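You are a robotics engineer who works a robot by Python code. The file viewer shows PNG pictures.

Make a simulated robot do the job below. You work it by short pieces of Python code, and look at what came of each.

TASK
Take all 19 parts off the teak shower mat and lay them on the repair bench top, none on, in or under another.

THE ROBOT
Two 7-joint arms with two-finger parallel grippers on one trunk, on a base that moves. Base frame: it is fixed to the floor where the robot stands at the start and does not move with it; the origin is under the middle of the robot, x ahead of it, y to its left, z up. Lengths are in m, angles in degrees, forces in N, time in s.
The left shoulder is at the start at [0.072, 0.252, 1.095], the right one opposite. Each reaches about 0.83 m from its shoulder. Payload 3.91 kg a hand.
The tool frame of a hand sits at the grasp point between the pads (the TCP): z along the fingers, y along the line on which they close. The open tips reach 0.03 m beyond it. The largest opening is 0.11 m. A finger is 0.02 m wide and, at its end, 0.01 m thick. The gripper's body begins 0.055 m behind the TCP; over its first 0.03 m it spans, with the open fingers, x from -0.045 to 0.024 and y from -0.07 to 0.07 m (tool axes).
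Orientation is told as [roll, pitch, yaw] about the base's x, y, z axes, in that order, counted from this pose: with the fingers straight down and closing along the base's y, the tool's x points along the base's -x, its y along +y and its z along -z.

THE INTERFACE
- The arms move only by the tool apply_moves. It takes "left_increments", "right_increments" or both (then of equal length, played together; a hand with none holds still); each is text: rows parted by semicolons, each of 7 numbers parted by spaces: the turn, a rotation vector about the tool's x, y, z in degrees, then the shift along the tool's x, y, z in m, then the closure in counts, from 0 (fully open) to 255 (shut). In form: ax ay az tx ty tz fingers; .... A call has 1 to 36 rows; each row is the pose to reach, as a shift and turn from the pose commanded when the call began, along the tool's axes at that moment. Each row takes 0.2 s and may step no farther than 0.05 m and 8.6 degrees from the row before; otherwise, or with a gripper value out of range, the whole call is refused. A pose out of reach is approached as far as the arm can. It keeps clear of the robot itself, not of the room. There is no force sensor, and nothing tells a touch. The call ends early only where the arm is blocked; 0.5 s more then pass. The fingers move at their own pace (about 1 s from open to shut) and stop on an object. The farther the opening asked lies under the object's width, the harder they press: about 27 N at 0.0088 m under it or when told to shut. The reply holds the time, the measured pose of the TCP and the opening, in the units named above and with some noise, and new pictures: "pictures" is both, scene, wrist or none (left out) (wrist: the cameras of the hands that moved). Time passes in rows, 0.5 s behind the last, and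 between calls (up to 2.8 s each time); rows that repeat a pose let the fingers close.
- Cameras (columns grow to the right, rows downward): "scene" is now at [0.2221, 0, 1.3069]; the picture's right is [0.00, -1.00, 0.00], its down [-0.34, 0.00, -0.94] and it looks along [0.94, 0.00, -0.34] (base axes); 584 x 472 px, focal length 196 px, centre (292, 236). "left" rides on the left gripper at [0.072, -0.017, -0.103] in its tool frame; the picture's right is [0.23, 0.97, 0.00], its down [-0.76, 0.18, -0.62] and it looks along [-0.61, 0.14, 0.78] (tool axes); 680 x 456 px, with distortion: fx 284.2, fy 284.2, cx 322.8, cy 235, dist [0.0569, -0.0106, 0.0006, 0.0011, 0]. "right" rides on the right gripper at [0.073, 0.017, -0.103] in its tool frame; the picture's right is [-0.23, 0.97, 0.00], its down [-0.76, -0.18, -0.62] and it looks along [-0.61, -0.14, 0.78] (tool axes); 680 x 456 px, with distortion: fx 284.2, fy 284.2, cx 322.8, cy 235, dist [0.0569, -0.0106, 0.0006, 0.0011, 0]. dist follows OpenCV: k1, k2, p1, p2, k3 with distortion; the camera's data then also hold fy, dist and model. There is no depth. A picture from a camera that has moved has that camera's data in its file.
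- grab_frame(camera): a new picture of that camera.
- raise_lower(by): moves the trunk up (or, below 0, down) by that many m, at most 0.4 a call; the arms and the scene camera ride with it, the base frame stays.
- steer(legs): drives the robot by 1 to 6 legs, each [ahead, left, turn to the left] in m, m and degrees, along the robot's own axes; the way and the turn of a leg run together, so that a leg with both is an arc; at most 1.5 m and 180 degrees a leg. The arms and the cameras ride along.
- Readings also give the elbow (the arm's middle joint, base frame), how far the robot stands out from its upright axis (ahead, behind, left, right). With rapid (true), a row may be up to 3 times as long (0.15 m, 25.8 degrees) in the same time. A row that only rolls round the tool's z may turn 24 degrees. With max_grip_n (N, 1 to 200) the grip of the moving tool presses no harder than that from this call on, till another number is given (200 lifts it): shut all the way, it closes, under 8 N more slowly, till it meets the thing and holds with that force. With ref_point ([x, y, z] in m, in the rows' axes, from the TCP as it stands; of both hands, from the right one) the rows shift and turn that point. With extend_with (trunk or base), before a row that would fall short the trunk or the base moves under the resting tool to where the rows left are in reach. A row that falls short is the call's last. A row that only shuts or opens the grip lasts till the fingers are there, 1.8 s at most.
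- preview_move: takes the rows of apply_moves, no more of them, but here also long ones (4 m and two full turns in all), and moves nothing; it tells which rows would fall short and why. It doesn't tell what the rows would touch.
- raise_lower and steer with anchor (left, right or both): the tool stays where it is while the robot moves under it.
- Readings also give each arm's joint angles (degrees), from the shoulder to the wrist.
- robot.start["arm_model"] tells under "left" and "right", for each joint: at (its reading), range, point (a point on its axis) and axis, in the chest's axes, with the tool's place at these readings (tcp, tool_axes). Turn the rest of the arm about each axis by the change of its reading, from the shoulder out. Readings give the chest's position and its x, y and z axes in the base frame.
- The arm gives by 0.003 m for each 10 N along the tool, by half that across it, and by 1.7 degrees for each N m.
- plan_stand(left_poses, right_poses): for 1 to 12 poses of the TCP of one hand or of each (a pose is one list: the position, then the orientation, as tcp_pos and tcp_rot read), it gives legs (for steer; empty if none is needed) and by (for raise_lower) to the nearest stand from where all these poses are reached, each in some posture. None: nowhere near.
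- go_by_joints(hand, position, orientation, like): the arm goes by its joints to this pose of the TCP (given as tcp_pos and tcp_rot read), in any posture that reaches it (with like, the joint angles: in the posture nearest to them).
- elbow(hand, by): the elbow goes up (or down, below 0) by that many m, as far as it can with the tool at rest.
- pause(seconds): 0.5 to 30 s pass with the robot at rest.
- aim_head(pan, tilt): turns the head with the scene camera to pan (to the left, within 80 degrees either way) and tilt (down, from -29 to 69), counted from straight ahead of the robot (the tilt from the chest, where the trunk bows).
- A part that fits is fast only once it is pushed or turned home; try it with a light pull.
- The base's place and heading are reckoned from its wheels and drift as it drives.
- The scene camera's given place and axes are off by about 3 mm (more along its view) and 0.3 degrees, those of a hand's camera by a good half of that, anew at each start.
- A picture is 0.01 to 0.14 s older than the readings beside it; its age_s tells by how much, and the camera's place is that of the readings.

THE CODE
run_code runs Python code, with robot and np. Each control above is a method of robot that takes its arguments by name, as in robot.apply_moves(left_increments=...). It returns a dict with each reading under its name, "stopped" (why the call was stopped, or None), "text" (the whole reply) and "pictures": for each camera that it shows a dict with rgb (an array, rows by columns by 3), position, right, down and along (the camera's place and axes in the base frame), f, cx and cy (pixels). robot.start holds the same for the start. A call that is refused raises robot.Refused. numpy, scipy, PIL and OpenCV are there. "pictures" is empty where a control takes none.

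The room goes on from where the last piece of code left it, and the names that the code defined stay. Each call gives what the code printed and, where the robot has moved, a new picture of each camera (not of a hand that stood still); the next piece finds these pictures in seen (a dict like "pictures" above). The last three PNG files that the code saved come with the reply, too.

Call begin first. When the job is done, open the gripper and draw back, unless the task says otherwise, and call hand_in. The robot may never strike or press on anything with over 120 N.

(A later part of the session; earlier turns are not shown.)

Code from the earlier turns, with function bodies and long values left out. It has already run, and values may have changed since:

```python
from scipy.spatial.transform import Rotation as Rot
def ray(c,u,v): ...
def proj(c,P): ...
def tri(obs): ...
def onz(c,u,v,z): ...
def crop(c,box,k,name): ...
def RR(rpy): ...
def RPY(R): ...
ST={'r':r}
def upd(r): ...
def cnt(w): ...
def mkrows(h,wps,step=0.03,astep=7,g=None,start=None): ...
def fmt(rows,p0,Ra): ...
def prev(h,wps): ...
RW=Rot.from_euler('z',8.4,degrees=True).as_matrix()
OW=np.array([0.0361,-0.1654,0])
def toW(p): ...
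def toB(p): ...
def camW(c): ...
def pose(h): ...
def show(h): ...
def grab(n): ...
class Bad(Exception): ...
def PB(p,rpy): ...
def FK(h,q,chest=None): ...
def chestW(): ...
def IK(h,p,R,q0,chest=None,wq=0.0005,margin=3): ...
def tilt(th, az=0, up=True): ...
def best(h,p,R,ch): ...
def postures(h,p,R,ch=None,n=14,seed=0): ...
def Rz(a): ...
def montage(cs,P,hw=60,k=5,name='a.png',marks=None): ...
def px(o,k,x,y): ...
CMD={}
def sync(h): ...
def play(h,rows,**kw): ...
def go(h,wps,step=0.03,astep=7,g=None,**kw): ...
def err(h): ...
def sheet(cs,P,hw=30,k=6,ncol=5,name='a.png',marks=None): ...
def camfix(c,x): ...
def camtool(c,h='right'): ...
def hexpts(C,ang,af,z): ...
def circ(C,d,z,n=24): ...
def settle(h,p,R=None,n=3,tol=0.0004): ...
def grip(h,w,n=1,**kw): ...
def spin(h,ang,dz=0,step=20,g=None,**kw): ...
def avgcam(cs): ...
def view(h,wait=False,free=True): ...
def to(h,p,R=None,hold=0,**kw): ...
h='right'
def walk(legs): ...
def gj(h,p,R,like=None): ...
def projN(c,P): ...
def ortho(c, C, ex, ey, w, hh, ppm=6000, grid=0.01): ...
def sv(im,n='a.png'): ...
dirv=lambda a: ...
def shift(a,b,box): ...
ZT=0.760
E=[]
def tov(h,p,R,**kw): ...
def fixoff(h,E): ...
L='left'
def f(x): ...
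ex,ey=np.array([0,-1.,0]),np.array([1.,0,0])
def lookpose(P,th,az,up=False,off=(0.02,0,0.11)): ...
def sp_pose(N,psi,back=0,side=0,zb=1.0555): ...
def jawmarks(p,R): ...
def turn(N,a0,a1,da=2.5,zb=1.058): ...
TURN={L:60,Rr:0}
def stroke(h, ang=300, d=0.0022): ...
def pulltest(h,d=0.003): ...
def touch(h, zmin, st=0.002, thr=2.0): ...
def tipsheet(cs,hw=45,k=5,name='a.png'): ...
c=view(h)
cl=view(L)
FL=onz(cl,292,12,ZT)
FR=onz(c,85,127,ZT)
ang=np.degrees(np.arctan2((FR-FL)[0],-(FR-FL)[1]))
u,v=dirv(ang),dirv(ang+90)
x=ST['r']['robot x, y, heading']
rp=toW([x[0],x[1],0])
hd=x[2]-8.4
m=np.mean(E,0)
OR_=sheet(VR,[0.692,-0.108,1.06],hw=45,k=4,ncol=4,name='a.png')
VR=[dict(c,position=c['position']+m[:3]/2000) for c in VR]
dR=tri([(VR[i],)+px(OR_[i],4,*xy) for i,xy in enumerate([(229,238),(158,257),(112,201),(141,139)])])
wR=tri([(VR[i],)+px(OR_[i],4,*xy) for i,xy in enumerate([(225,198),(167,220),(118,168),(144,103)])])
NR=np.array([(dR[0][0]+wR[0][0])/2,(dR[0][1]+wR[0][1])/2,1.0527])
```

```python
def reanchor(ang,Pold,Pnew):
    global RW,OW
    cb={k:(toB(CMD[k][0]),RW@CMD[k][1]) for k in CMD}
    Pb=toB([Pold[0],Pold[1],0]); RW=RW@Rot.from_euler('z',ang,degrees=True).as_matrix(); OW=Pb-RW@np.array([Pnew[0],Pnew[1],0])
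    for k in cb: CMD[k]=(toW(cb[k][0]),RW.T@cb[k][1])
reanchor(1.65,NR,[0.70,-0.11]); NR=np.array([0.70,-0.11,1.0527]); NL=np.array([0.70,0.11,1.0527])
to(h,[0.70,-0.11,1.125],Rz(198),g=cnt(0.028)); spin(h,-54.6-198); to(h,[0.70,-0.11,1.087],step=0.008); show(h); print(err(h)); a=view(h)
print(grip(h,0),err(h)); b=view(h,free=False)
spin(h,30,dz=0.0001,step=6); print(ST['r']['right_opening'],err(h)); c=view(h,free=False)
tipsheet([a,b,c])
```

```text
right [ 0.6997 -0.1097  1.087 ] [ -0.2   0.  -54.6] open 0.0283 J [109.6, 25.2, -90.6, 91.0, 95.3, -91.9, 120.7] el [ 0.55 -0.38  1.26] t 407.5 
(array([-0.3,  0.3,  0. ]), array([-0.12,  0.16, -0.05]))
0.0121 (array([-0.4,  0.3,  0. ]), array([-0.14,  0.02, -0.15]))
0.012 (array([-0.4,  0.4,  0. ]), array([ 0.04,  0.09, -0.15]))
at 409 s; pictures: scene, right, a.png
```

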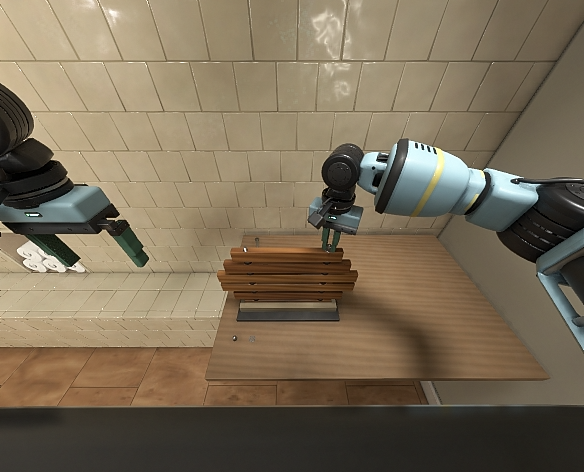

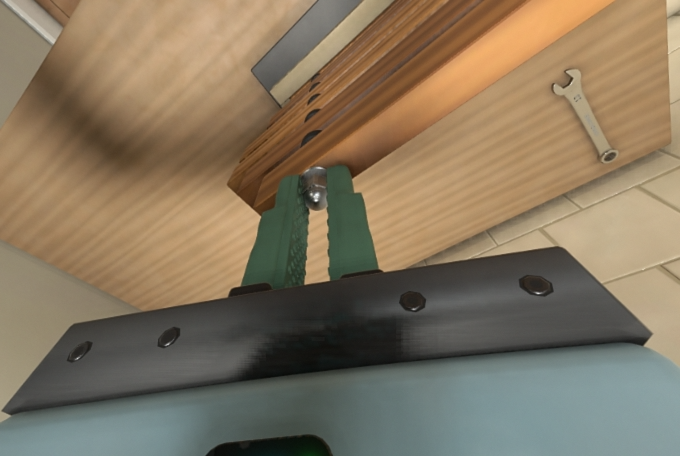

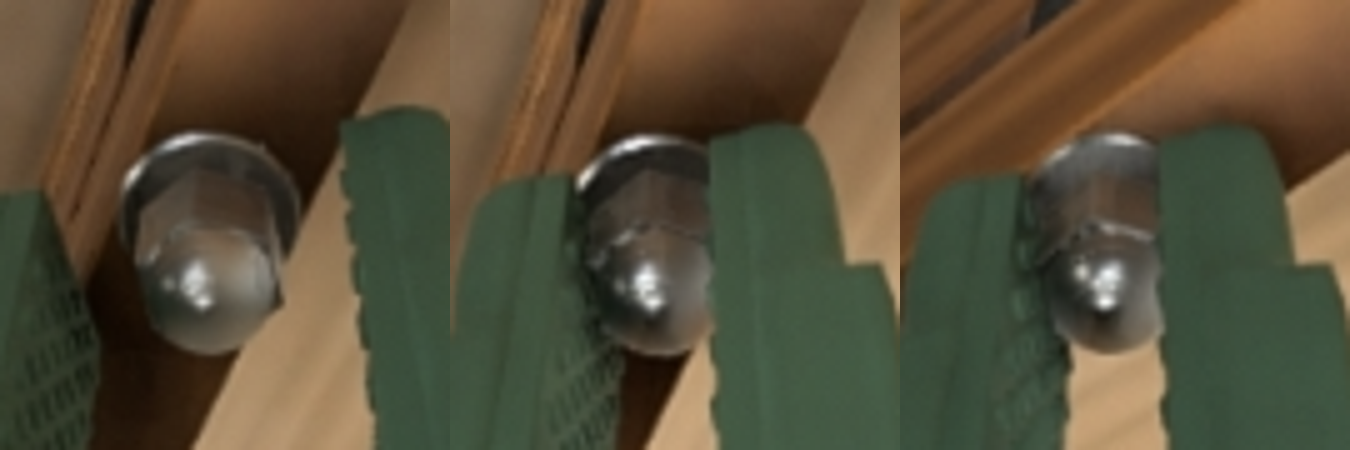

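```python
spin(h,240,dz=0.00083,step=17); TURN[h]=270; show(h)
a,b,dz=pulltest(h); log=[b]
for i in range(5):
    if dz>0.0015: break
    a,b,dz=stroke(h,d=0.003); log.append(b)
tipsheet(log,hw=35,k=4)
```

```text
right [ 0.6989 -0.1111  1.088 ] [   0.    -0.1 -144.7] open 0.012 J [105.7, 25.1, -85.4, 91.1, 92.0, -95.5, -148.9] el [ 0.55 -0.38  1.25] t 412.8 
pull: dz tool 0.0 avg -0.1 washer shift px 0.15
570 0.0124 0.0124 0.0124 z cmd 1.0890 [ 1.2 -0.2  0.3] [106.1, 25.1, -85.7, 91.0, 92.3, -95.3, -149.2]
pull: dz tool 0.0 avg -0.1 washer shift px 0.05
870 0.0123 0.0121 0.0121 z cmd 1.0900 [-0.6 -0.1 -0.5] [106.3, 25.0, -85.3, 91.0, 92.3, -95.8, -149.1]
pull: dz tool 0.0 avg -0.0 washer shift px 0.20
1170 0.012 0.0124 0.0124 z cmd 1.0911 [ 0.3  0.6 -0.8] [105.2, 24.9, -84.4, 90.9, 91.5, -96.4, -149.2]
pull: dz tool 0.0 avg -0.1 washer shift px -0.10
1470 0.0124 0.0123 0.0123 z cmd 1.0921 [ 0.6  0.6 -1.3] [105.5, 25.1, -84.4, 91.0, 91.8, -96.2, -149.3]
pull: dz tool 4.3 avg 4.8 washer shift px -1.90
at 453 s; pictures: scene, right, a.png
```

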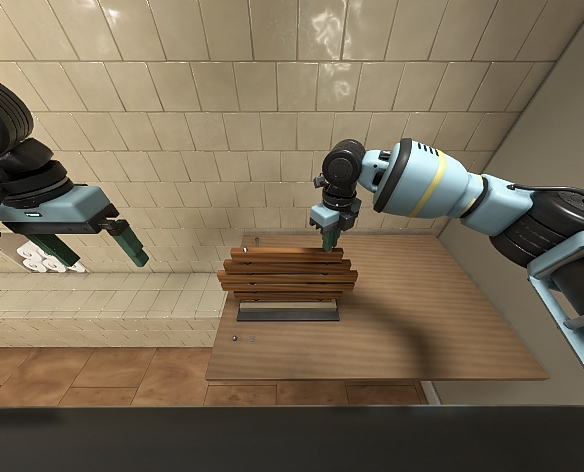

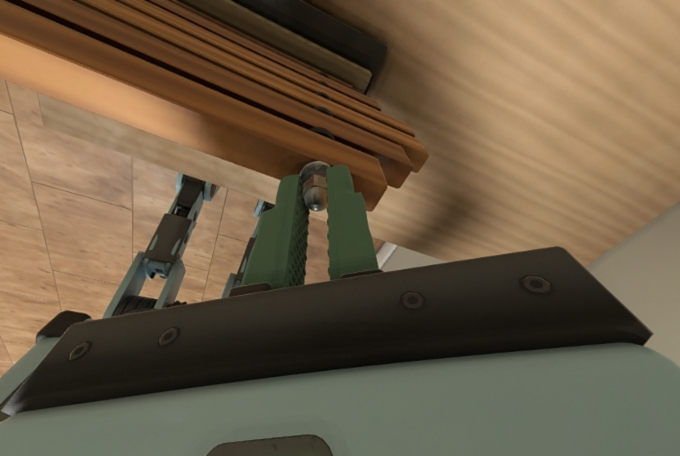

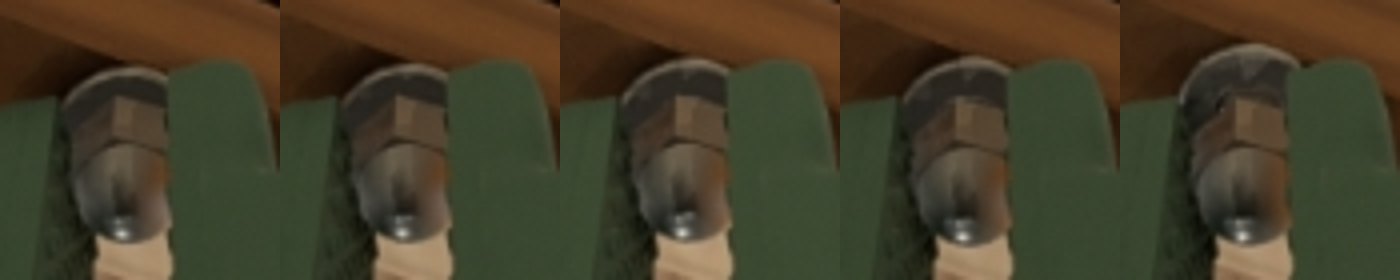

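```python
to(h,CMD[h][0]+[0,0,0.035],step=0.008); a=view(h)
spin(h,-215,step=20)
def putdown(h,x,y,R,zc,wopen,zhi=1.13,zup=0.86):
    go(h,[([x,y,zhi],R),([x,y,zc+0.03],None)],step=0.03); to(h,[x,y,zc+0.006],step=0.008); w=ST['r'][h+'_opening']
    z=touch(h,zc-0.006)
    to(h,[x,y,min(z,CMD[h][0][2]+0.0025)]); grip(h,wopen); to(h,[x,y,zup],step=0.012); print('held',w,'touch z',z); show(h)
putdown(h,0.585,-0.215,Rz(0),0.791,0.03)
tipsheet([a])
```

```text
touch [(np.float64(0.795), np.float64(0.1)), (np.float64(0.793), np.float64(-1.6)), (np.float64(0.791), np.float64(-1.0)), (np.float64(0.789), np.float64(0.9)), (np.float64(0.787), np.float64(2.9))]
held 0.0123 touch z 0.7899
right [ 0.5842 -0.2141  0.8601] [ 0.  -0.1  0.1] open 0.0302 J [90.0, 45.4, -107.6, 114.2, 69.0, -69.7, 74.2] el [ 0.48 -0.48  1.16] t 466.5
at 467 s; pictures: scene, right, a.png
```

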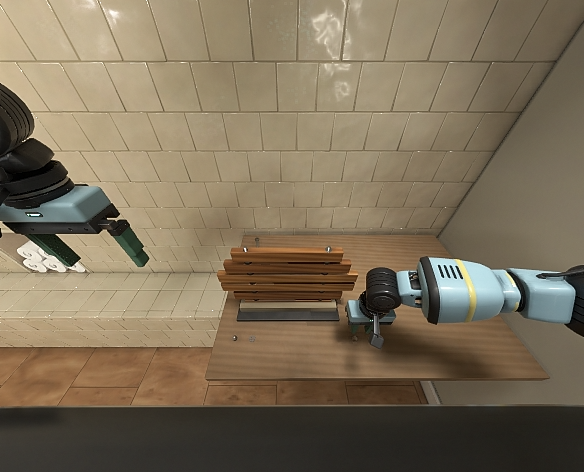

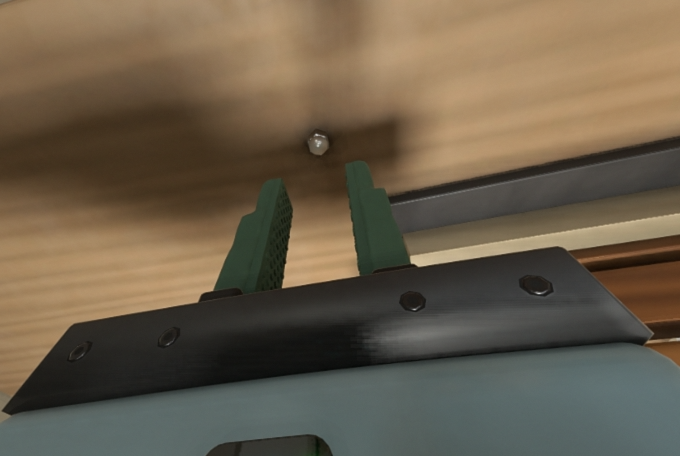

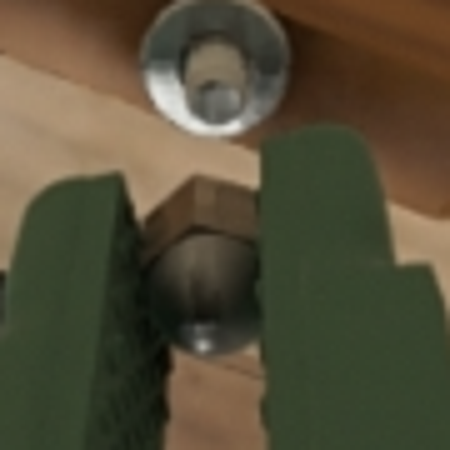

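```python
go(h,[([0.585,-0.2,1.13],Rz(0)),([NR[0],NR[1],1.13],Rz(0))],g=cnt(0.03)); to(h,[NR[0],NR[1],1.10],step=0.01); a=view(h); print(err(h))
sv(ortho(a,[NR[0],NR[1],1.055],ex,ey,0.05,0.05,ppm=10000,grid=0.005),'b.png')
to(h,[NR[0],NR[1],1.087],step=0.005)
z=touch(h,1.076); print(z)
to(h,[NR[0],NR[1],1.0828],step=0.005)
print(grip(h,0.022),grip(h,0)); a=view(h,free=False)
to(h,CMD[h][0]+[0,0,0.004],step=0.002); b=view(h)
to(h,CMD[h][0]+[0,0,0.02],step=0.003); c=view(h); show(h)
tipsheet([a,b,c])
```

```text
(array([1.9, 0.6, 2. ]), array([0.  , 0.  , 0.05]))
touch [(np.float64(1.085), np.float64(-0.1)), (np.float64(1.083), np.float64(-1.2)), (np.float64(1.081), np.float64(0.5)), (np.float64(1.079), np.float64(2.3))]
1.0813
0.0222 0.0174
right [ 0.7005 -0.1108  1.108 ] [-0.1  0.   0. ] open 0.0174 J [113.1, 25.0, -92.3, 90.4, 98.5, -91.5, 65.5] el [ 0.55 -0.38  1.28] t 477.7
at 478 s; pictures: scene, right, b.png, a.png
```

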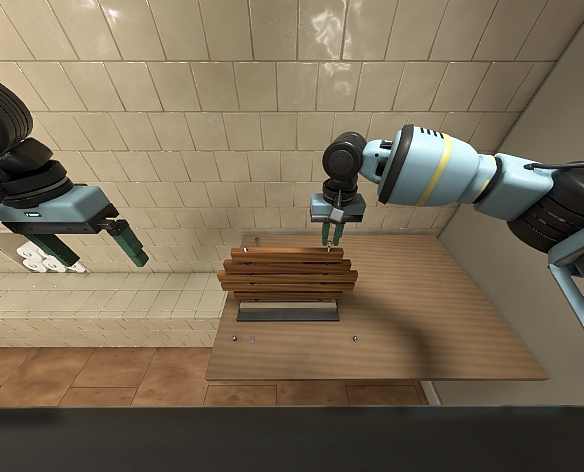

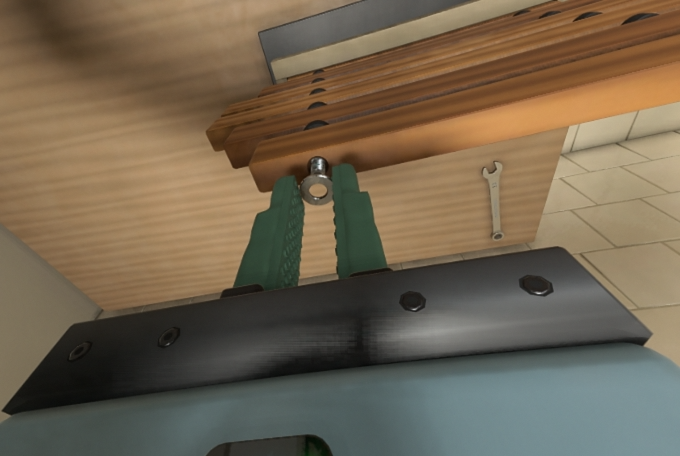

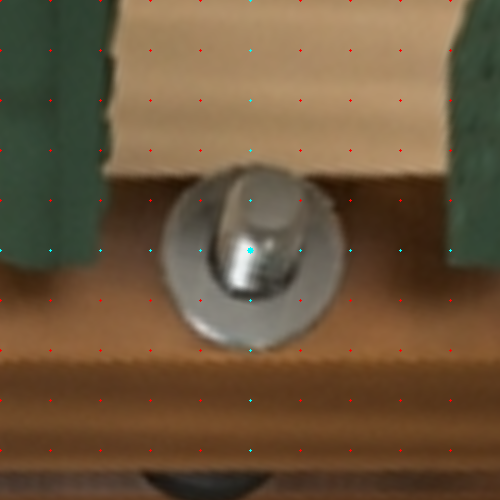

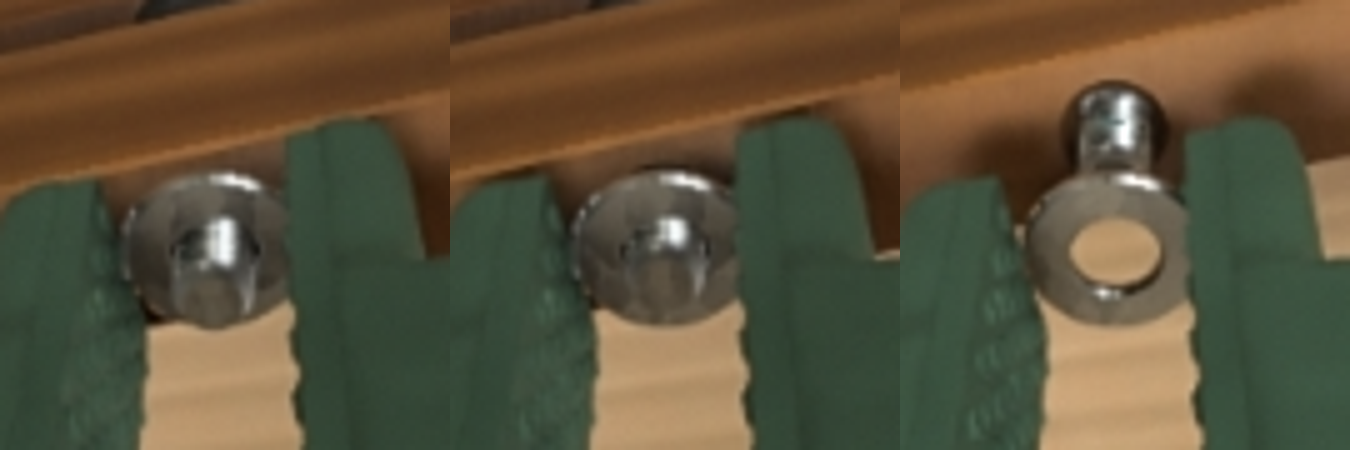

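```python
to(h,[NR[0],NR[1],1.125],step=0.02)
putdown(h,0.585,-0.16,Rz(0),0.790,0.028,zhi=1.125); a=view(h); sv(a['rgb'],'a.png')
to(h,[0.585,-0.16,1.13]); 
print(prev(h,[([0.70,0,1.13],Rz(90)),([0.70,0,1.05],Rz(90)),([0.70,0,0.84],Rz(90))]))
print(prev(h,[([0.70,0,1.13],Rz(-90)),([0.70,0,1.05],Rz(-90)),([0.70,0,0.84],Rz(-90))]))
```

```text
touch [(np.float64(0.794), np.float64(0.4)), (np.float64(0.792), np.float64(-0.4)), (np.float64(0.79), np.float64(1.2)), (np.float64(0.788), np.float64(3.1))]
held 0.0174 touch z 0.7911
right [ 0.5852 -0.1603  0.86  ] [-0.1  0.   0. ] open 0.0282 J [90.4, 36.4, -107.5, 112.0, 69.6, -71.1, 80.8] el [ 0.51 -0.44  1.16] t 488.8 
every row is in reach
every row is in reach
at 491 s; pictures: scene, right, a.png
```

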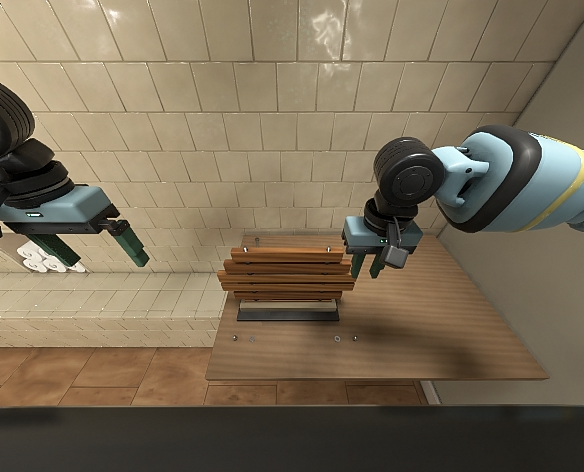

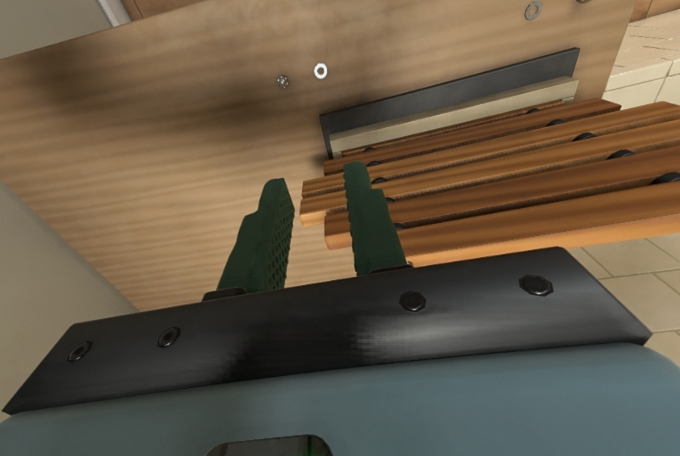

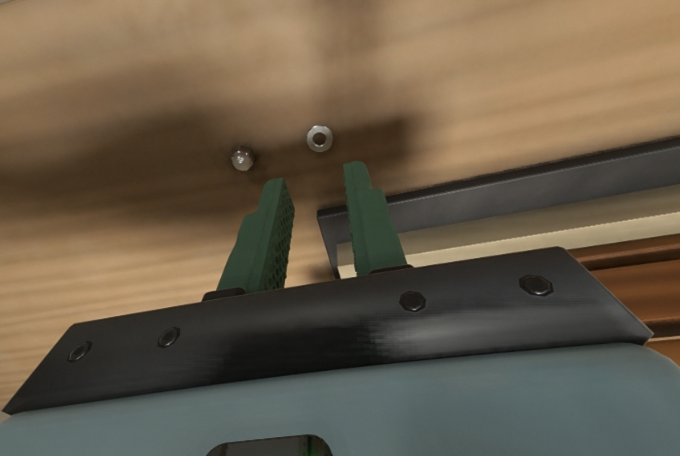

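```python
to(h,[0.6,-0.3,1.15],Rz(45))
ez=np.array([0,0,1.])
pa,Ra_=np.array([0.56,0.06,1.0]),tilt(60,-25,True)
print(prev(L,[([0.55,0.25,1.15],Rz(120)),(pa,Ra_)]))
```

```text
left hand would fall short: row 9, 10, 11 (row 9: joint 4 at its end (1 is at the shoulder); short by 0.02 m and 6.0 degrees; no clear posture reaches the last pose from here; it does with the base 0.0 m ahead and 0.1 to the left; it does with the tool turned by [7.0, -2.0, 13.0] degrees about the base axes; with extend_with the robot looks for a place from which the rows are in reach)
at 493 s; pictures: scene, right
```

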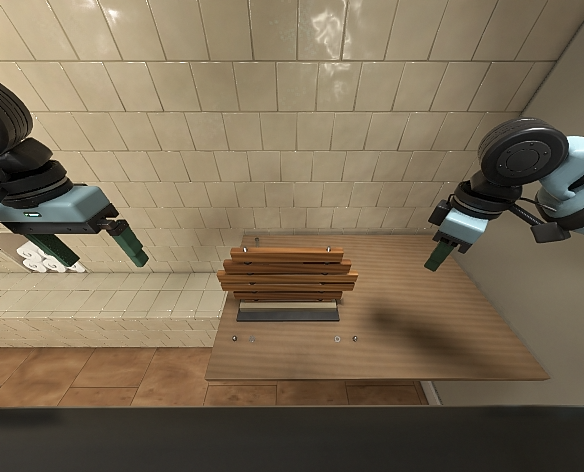

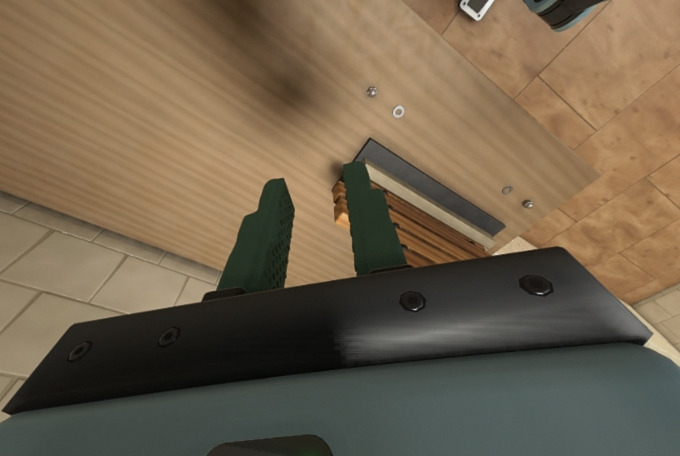

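```python
pa,Ra_=np.array([0.61,0.16,0.96]),tilt(70,-35,True)
t=prev(L,[([0.58,0.28,1.13],Rz(120)),(pa,Ra_)]); print(t)
if t.startswith('every'):
    go(L,[([0.58,0.28,1.13],Rz(120)),(pa,Ra_)]); show(L); F1=view(L)
    to(L,[0.61,0.16,0.86],tilt(75,-35,True)); show(L); F2=view(L)
    sv(np.hstack([ortho(c,[0.691,0.1,0.93],ey*0+[0,-1,0],ez,0.2,0.32,ppm=3500,grid=0.01) for c in (F1,F2)]))
```

```text
every row is in reach
left [0.6119 0.1574 0.9619] [  0.1  70.3 145.3] open 0.11 J [9.6, 47.3, -27.2, 132.9, -163.9, 32.0, 24.0] el [0.25 0.48 1.  ] t 499.7 
left [0.6115 0.1582 0.8604] [ -0.3  75.3 144.9] open 0.11 J [1.9, 36.7, -26.5, 114.4, -154.5, 10.3, 0.1] el [0.2  0.43 0.96] t 501.0
at 501 s; pictures: scene, left, a.png
```

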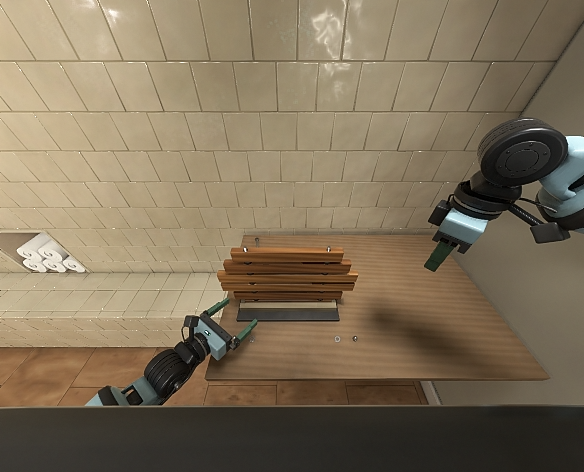

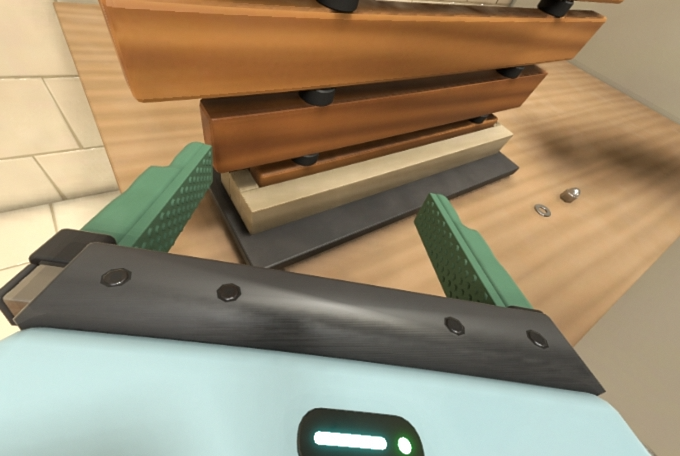

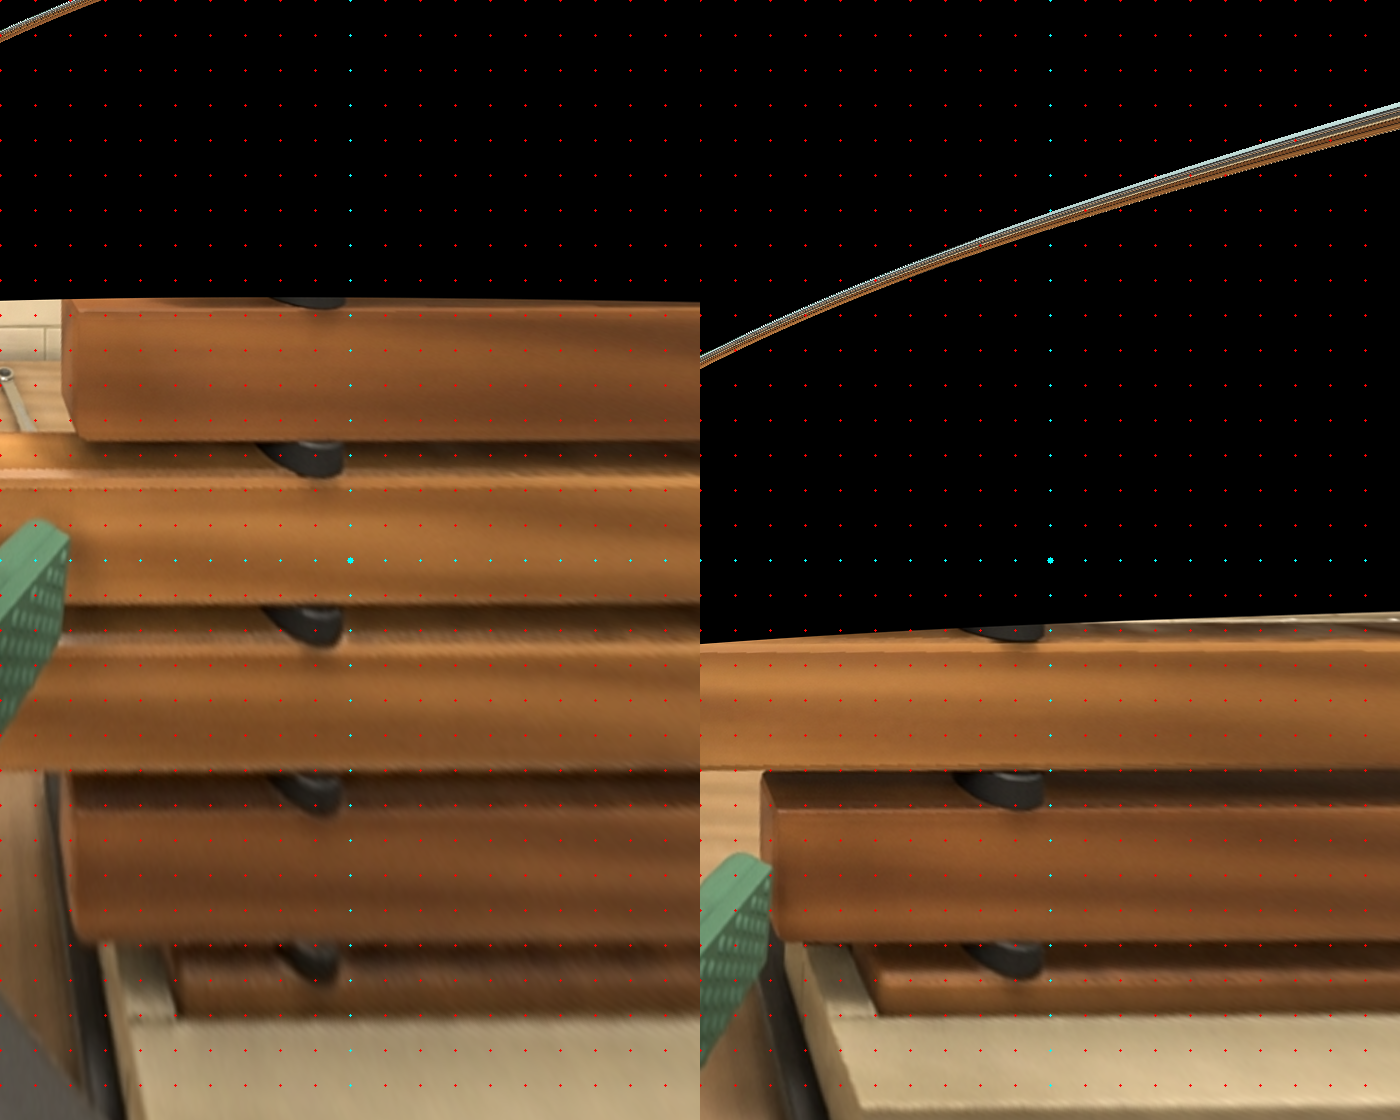

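```python
TOP=[1.0527,1.002,0.953,0.905,0.8585,0.810]; BOT=[1.014,0.964,0.917,0.870,0.821]
to(L,[0.58,0.24,1.0],tilt(70,-40,True)); show(L)
go(h,[([0.70,0,1.13],Rz(90))],g=cnt(0.04)); to(h,[0.70,0,1.10]); a=view(h); print(err(h))
sv(ortho(a,[0.70,0,TOP[0]],ex,ey,0.2,0.06,ppm=5000,grid=0.01),'b.png')
to(h,[0.70,0,TOP[0]+0.003],step=0.012); print(err(h),grip(h,0),err(h))
to(h,[0.70,0,TOP[0]+0.015],step=0.003); print(err(h),ST['r']['right_opening']); sv(view(L)['rgb'])
```

```text
left [0.5793 0.238  1.0012] [  1.   70.2 141.1] open 0.11 J [-12.0, 62.2, -0.3, 136.8, -127.7, 20.2, 0.8] el [0.2  0.53 1.08] t 502.6 
(array([ 1.3, -0.1,  1.1]), array([-0.1 ,  0.1 , -0.35]))
(array([ 0.2, -0. ,  0.1]), array([-0.1 ,  0.1 , -0.25])) 0.0195 (array([0.2, 0.1, 0.2]), array([-0.1 ,  0.1 , -0.25]))
(array([-0.6, -1.4,  1. ]), array([-0.1 ,  0.1 , -0.35])) 0.0195
at 509 s; pictures: scene, right, left, b.png, a.png
```

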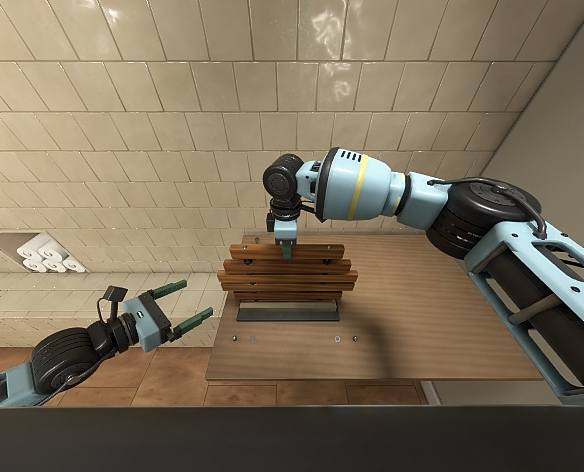

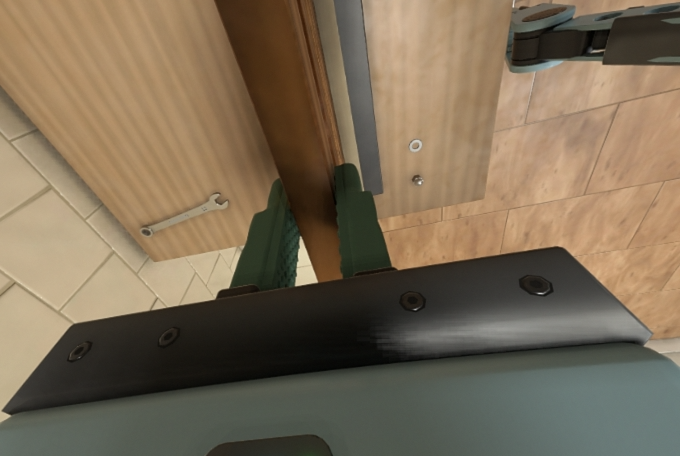

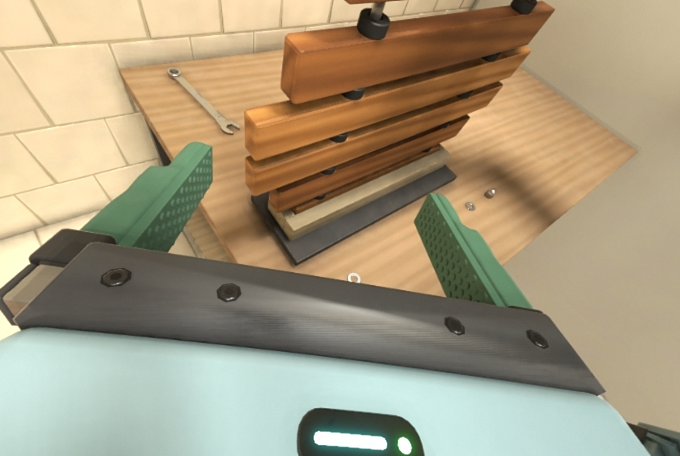

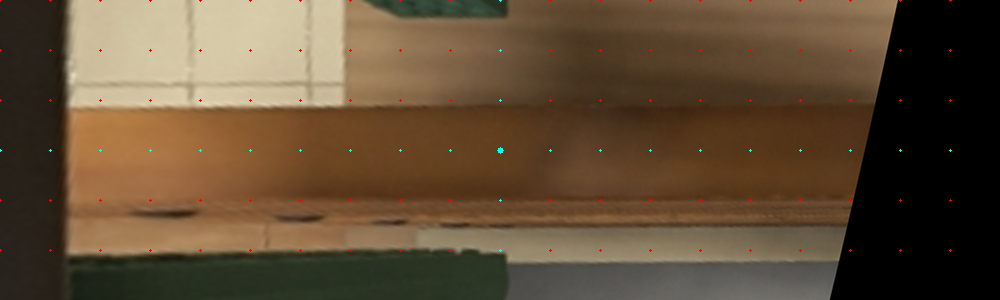

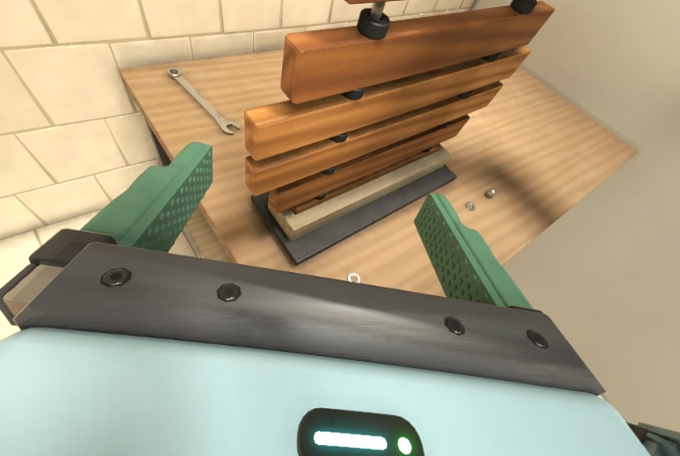

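```python
def lift(h,z1,seg=0.03,step=0.008,thr=3.5):
    while CMD[h][0][2]<z1-1e-6:
        p=CMD[h][0].copy(); p[2]=min(z1,p[2]+seg); to(h,p,step=step); e=err(h)[0]
        print('  z %.3f'%p[2],e,ST['r'][h+'_opening'])
        if np.abs(e).max()>thr: raise Bad('lift resisted')
lift(h,1.135)
print(prev(h,[([0.68,-0.42,1.135],Rz(90)),([0.68,-0.45,1.1],Rz(0)),([0.68,-0.55,0.95],Rz(0)),([0.68,-0.55,0.795],Rz(0))]))
go(h,[([0.68,-0.40,1.135],Rz(90))],step=0.025); show(h)
```

```text
z 1.098 [0.5 0.2 0.1] 0.0195
  z 1.128 [0.1 0.2 1.2] 0.0195
  z 1.135 [-0.3  0.1  0.3] 0.0195
every row is in reach
right [ 0.6799 -0.4016  1.1351] [ 0.1  0.1 89.6] open 0.0195 J [112.8, 62.6, -85.9, 96.3, 95.4, -101.5, -55.2] el [ 0.41 -0.55  1.26] t 515.9
at 516 s; pictures: scene, right
```

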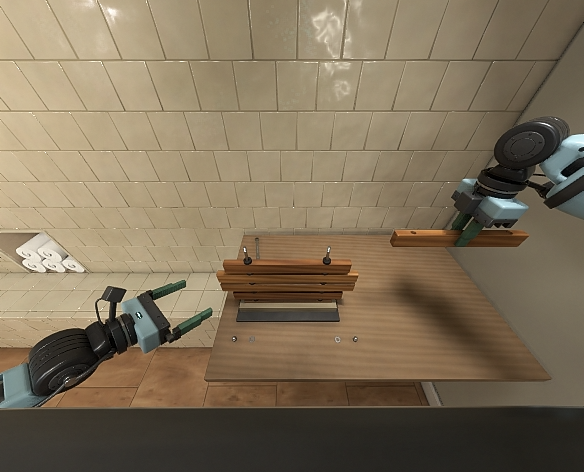

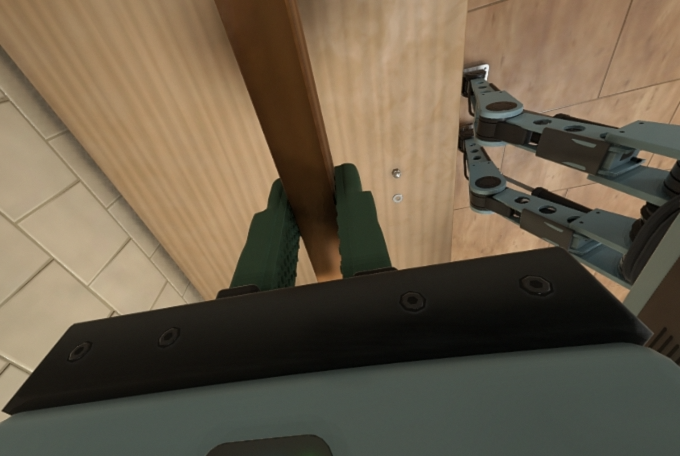

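```python
def putslat(x,y,zc):
    go(h,[([x,-0.44,1.08],Rz(0))],step=0.025,astep=6); go(h,[([x,y,0.95],None),([x,y,zc+0.03],None)],step=0.025); show(h)
    to(h,[x,y,zc+0.006],step=0.008); z=touch(h,zc-0.008)
    to(h,[x,y,min(z,CMD[h][0][2]+0.0025)]); grip(h,0.025); grip(h,0.036); to(h,[x,y,zc+0.07],step=0.012); print('touch z',z); show(h)
putslat(0.68,-0.55,0.8017)
```

```text
right [ 0.6806 -0.5482  0.832 ] [ 0.2  0.1 -0. ] open 0.0195 J [82.6, 61.9, -97.2, 66.4, 91.2, -62.3, 5.1] el [ 0.41 -0.55  1.16] t 522.0 
touch [(np.float64(0.8057), np.float64(0.0)), (np.float64(0.8037), np.float64(-1.0)), (np.float64(0.8017), np.float64(-1.1)), (np.float64(0.7997), np.float64(0.9)), (np.float64(0.7977), np.float64(2.9))]
touch z 0.8006
right [ 0.6797 -0.5504  0.8717] [-0.   0.1 -0.1] open 0.0357 J [86.6, 65.1, -96.4, 71.3, 90.2, -67.0, 6.8] el [ 0.4  -0.55  1.18] t 528.6
at 529 s; pictures: scene, right
```

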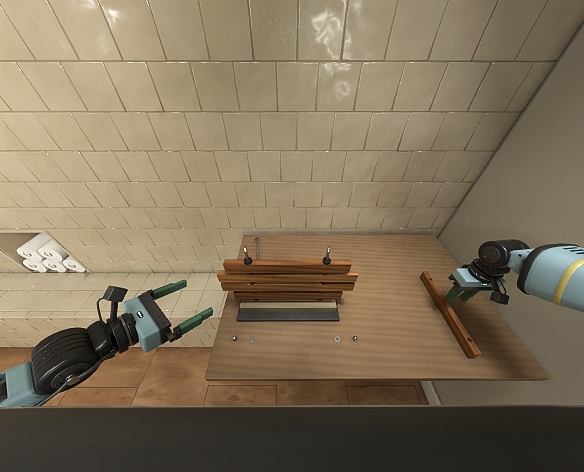

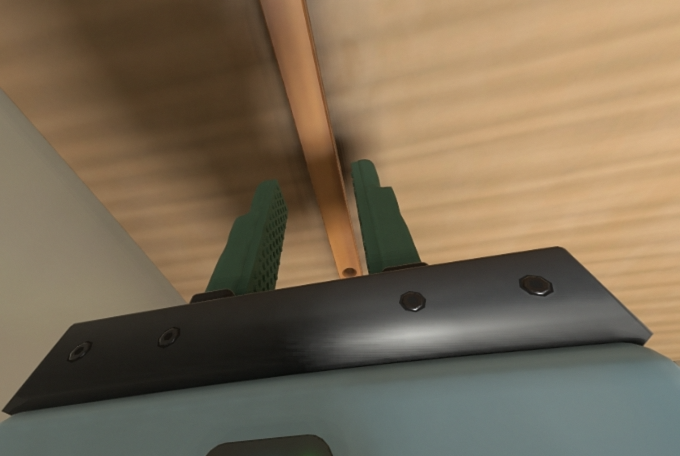

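```python
go(h,[([0.66,-0.45,1.0],None),([0.66,-0.3,1.13],None),([0.70,-0.11,1.13],Rz(0))]); to(h,[0.70,-0.11,1.075],step=0.015); a=view(h); print(err(h))
sv(ortho(a,[0.70,-0.11,1.014],ex,ey,0.05,0.05,ppm=10000,grid=0.005),'b.png')
to(h,[0.70,-0.11,TOP[1]+0.0335],step=0.008); print(err(h)); a=view(h)
print(grip(h,0),err(h)); b=view(h,free=False)
lift(h,CMD[h][0][2]+0.01,step=0.003); c=view(h)
tipsheet([a,b,c])
```

```text
(array([ 0.6,  0.5, -0.9]), array([ 0.1 ,  0.1 , -0.15]))
(array([-1. ,  0.3, -0.2]), array([ 0.1 ,  0.1 , -0.15]))
0.0218 (array([-1.1,  0.4, -0.3]), array([ 0.1 ,  0.1 , -0.15]))
  z 1.046 [0.1 0.7 0.5] 0.0218
at 537 s; pictures: scene, right, b.png, a.png
```

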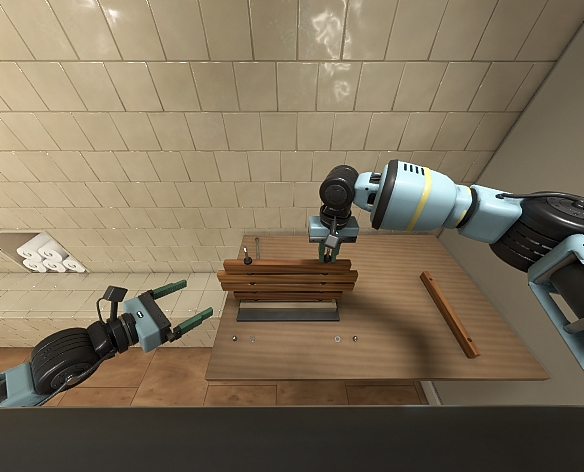

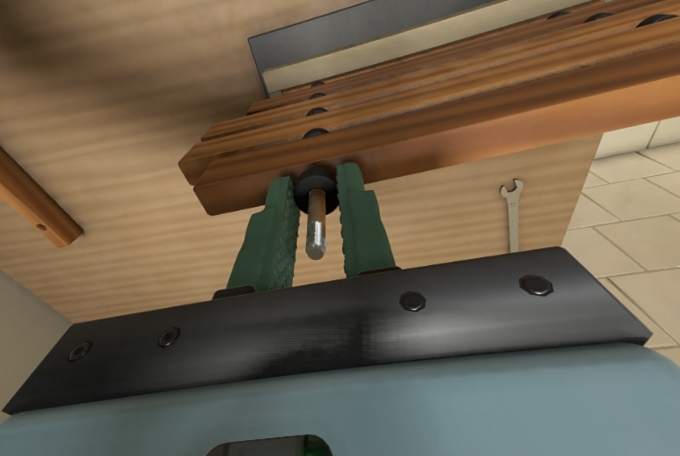

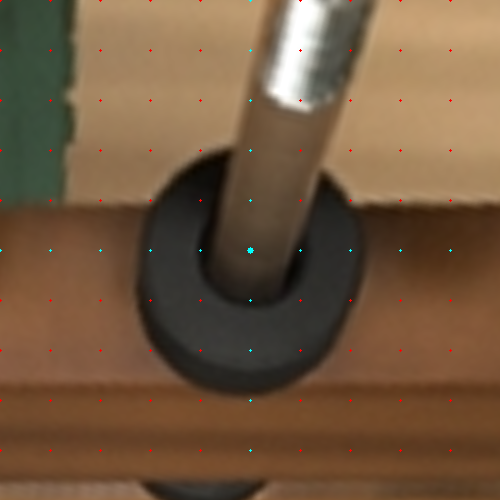

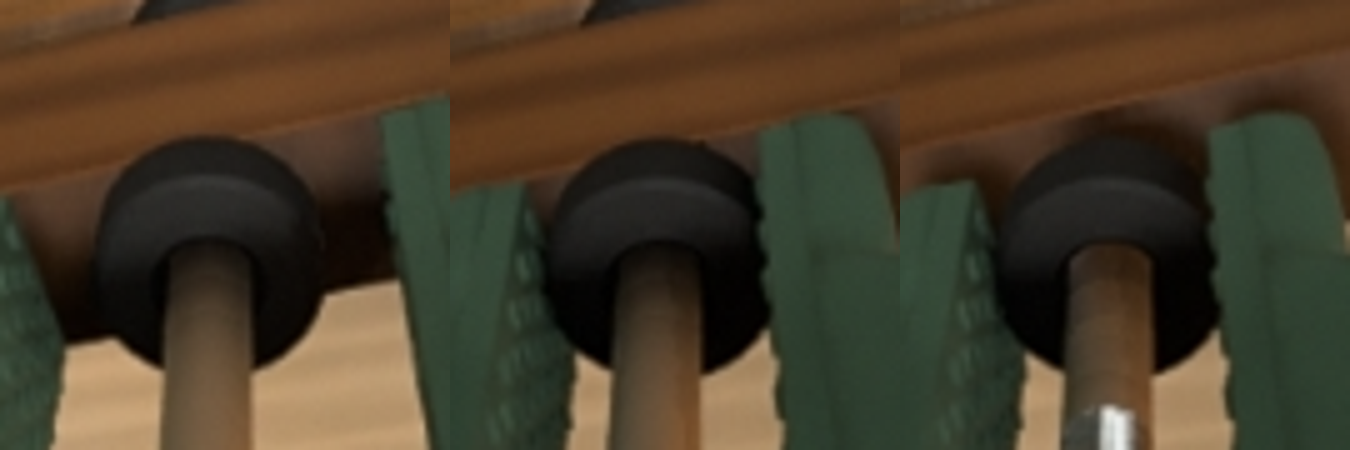

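```python
lift(h,1.12,seg=0.04,step=0.01)
putdown(h,0.585,-0.105,Rz(0),0.7925,0.034,zhi=1.12); sv(view(h)['rgb'])
go(h,[([0.585,-0.105,1.0],None),([0.6,-0.3,1.12],Rz(0))])
TH=55
def sp_grasp(C,az,zbot,clear=0.0015,back=0.0,th=TH):
    R=tilt(th,az,True); corner=np.array([C[0],C[1],zbot+clear])+(0.002-back)*dirv(az)
    return corner-R@np.array([-0.0095,0,0.03]),R
for az in (-20,-35):
    print(az,prev(L,[sp_grasp(NL,az,TOP[1]+0.01,back=0.05),sp_grasp(NL,az,TOP[1]),sp_grasp(NL,az,1.085),sp_grasp([0.66,0.09],az,1.085),sp_grasp([0.60,0.055],az,0.95),sp_grasp([0.585,0.055],az,0.76)]))
```

```text
z 1.086 [ 1.1  0.8 -0.8] 0.0218
  z 1.120 [-0.9 -0.2  0. ] 0.0218
touch [(np.float64(0.7965), np.float64(0.5)), (np.float64(0.7945), np.float64(1.5)), (np.float64(0.7925), np.float64(0.4)), (np.float64(0.7905), np.float64(0.6)), (np.float64(0.7885), np.float64(0.7)), (np.float64(0.7865), np.float64(2.7))]
held 0.0218 touch z 0.7892
right [ 0.5845 -0.1048  0.8593] [ 0.   0.  -0.1] open 0.0339 J [89.0, 27.7, -105.4, 107.8, 69.9, -73.5, 85.2] el [ 0.53 -0.39  1.15] t 550.3 
-20 left hand would fall short: row 7, 8, 9 (row 7: joint 5 at its end (1 is at the shoulder); short by 0.057 m and 0.0 degrees; another posture of the arm reaches the last pose; with extend_with the robot looks for a place from which the rows are in reach)
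-35 left hand would fall short: row 7, 8, 9 (row 7: joint 5 at its end (1 is at the shoulder); short by 0.019 m and 0.0 degrees; another posture of the arm reaches the last pose; with extend_with the robot looks for a place from which the rows are in reach)
at 553 s; pictures: scene, right, a.png
```

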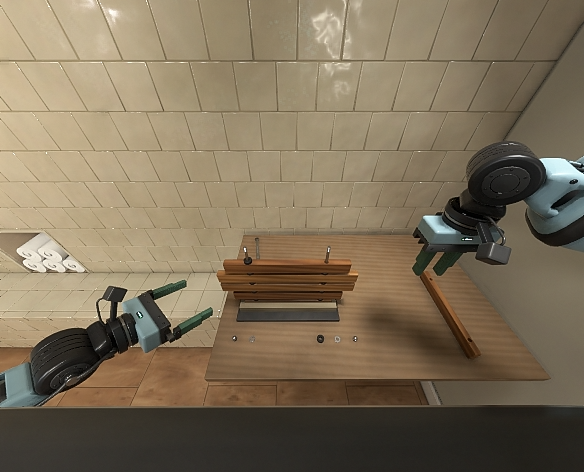

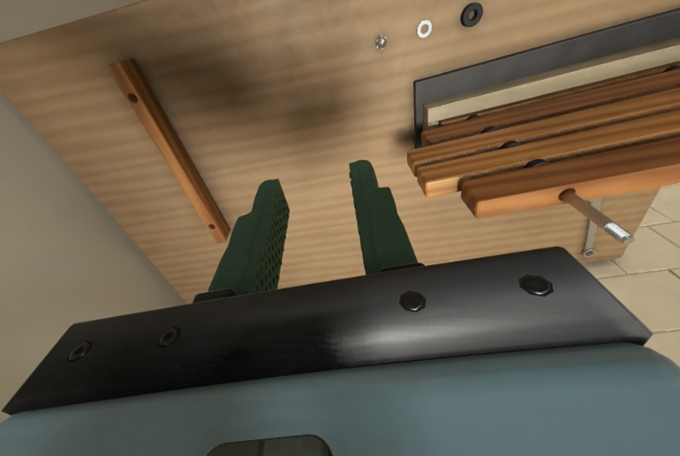

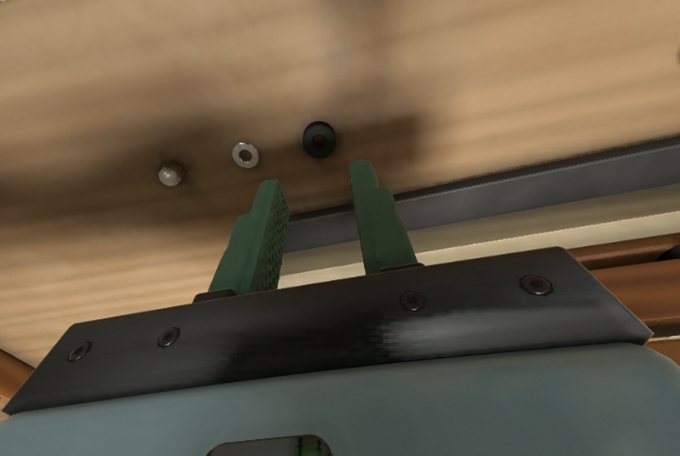

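```python
def track(h,path,q0,n=4):
    q=np.array(q0,float); out=[]
    for (p0,R0_),(p1,R1) in zip(path[:-1],path[1:]):
        for i in range(1,n+1):
            t=i/n; R=R0_@Rot.from_rotvec(Rot.from_matrix(R0_.T@R1).as_rotvec()*t).as_matrix()
            q,e,a=IK(h,p0+(p1-p0)*t,R,q,margin=0.5)
        print(p1.round(3),q.round(0),round(e,3),FK(h,q)[2][3].round(2))
for az in (-15,):
    path=[sp_grasp(NL,az,1.0,back=0.05),sp_grasp(NL,az,1.0),sp_grasp(NL,az,1.085),sp_grasp([0.66,0.09],az,1.085),sp_grasp([0.60,0.055],az,0.95),sp_grasp([0.585,0.055],az,0.76),sp_grasp([0.525,0.1],az,0.76),sp_grasp(NL,az,0.81)]
    q,e,a=IK(L,*path[0],[80,40,-80,110,20,-70,-90]); print(q.round(0),e,a)
    track(L,path,q)
```

```text
[  80.   50.  -88.  140.   14.  -78. -100.] 5.605568847574873e-07 0.0004145996004562349
[0.683 0.114 1.026] [  82.   46.  -86.  130.   18.  -73. -103.] 0.0 [0.47 0.46 1.14]
[0.683 0.114 1.111] [  92.   46.  -80.  133.   33.  -79. -106.] 0.0 [0.48 0.46 1.19]
[0.643 0.094 1.111] [  92.   42.  -81.  139.   31.  -87. -101.] 0.0 [0.5  0.44 1.18]
[0.583 0.059 0.976] [ 75.  34. -98. 138.   1. -91. -92.] 0.0 [0.49 0.4  1.09]
[0.568 0.059 0.786] [  59.   30. -110.  112.  -22.  -74.  -79.] 0.0 [0.44 0.38 1.01]
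[0.508 0.104 0.786] [  55.   38. -115.  120.  -32.  -78.  -76.] 0.0 [0.41 0.42 1.02]
[0.683 0.114 0.836] [  73.   38. -107.  108.   -9.  -58.  -82.] 0.0 [0.47 0.42 1.08]
at 553 s; pictures: none, as the robot has not moved
```

```python
to(L,[0.62,0.45,1.02],tilt(55,-5,True),g=cnt(0.04)); show(L)
qq,e,a=IK(L,*CMD[L],[50,70,-70,130,10,-60,-100]); print(qq,e,a)
gj(L,*CMD[L],qq); print(err(L))
AZ=-15
t=prev(L,[sp_grasp(NL,AZ,1.02,back=0.06),sp_grasp(NL,AZ,1.004),sp_grasp(NL,AZ,1.08),sp_grasp([0.655,0.1],AZ,1.08),sp_grasp([0.62,0.07],AZ,0.97),sp_grasp([0.585,0.055],AZ,0.76)]); print(t)
```

```text
left [0.6208 0.4484 1.0204] [  0.6  54.8 175.5] open 0.0406 J [-20.7, 59.9, 31.3, 127.4, -129.1, 46.3, 19.1] el [0.17 0.53 1.09] t 555.3 
[  52.9052  102.3222  -67.1409  127.4131   16.5166  -22.1098 -103.0566] 1.003838784430834e-06 0.0020484829292275173
left [0.619  0.451  1.0208] [  0.   54.9 174.8] open 0.0406 J [49.8, 102.7, -64.7, 127.2, 15.3, -21.3, -101.5] el [0.22 0.57 1.28] t 559.7 
(array([-1. ,  1. ,  0.8]), array([ 0.01,  0.1 , -0.25]))
left hand would fall short: row 3 (row 3: joint 4 at its end (1 is at the shoulder); short by 0.031 m and 1.0 degrees; another posture of the arm reaches the last pose; with extend_with the robot looks for a place from which the rows are in reach)
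at 560 s; pictures: scene, left
```

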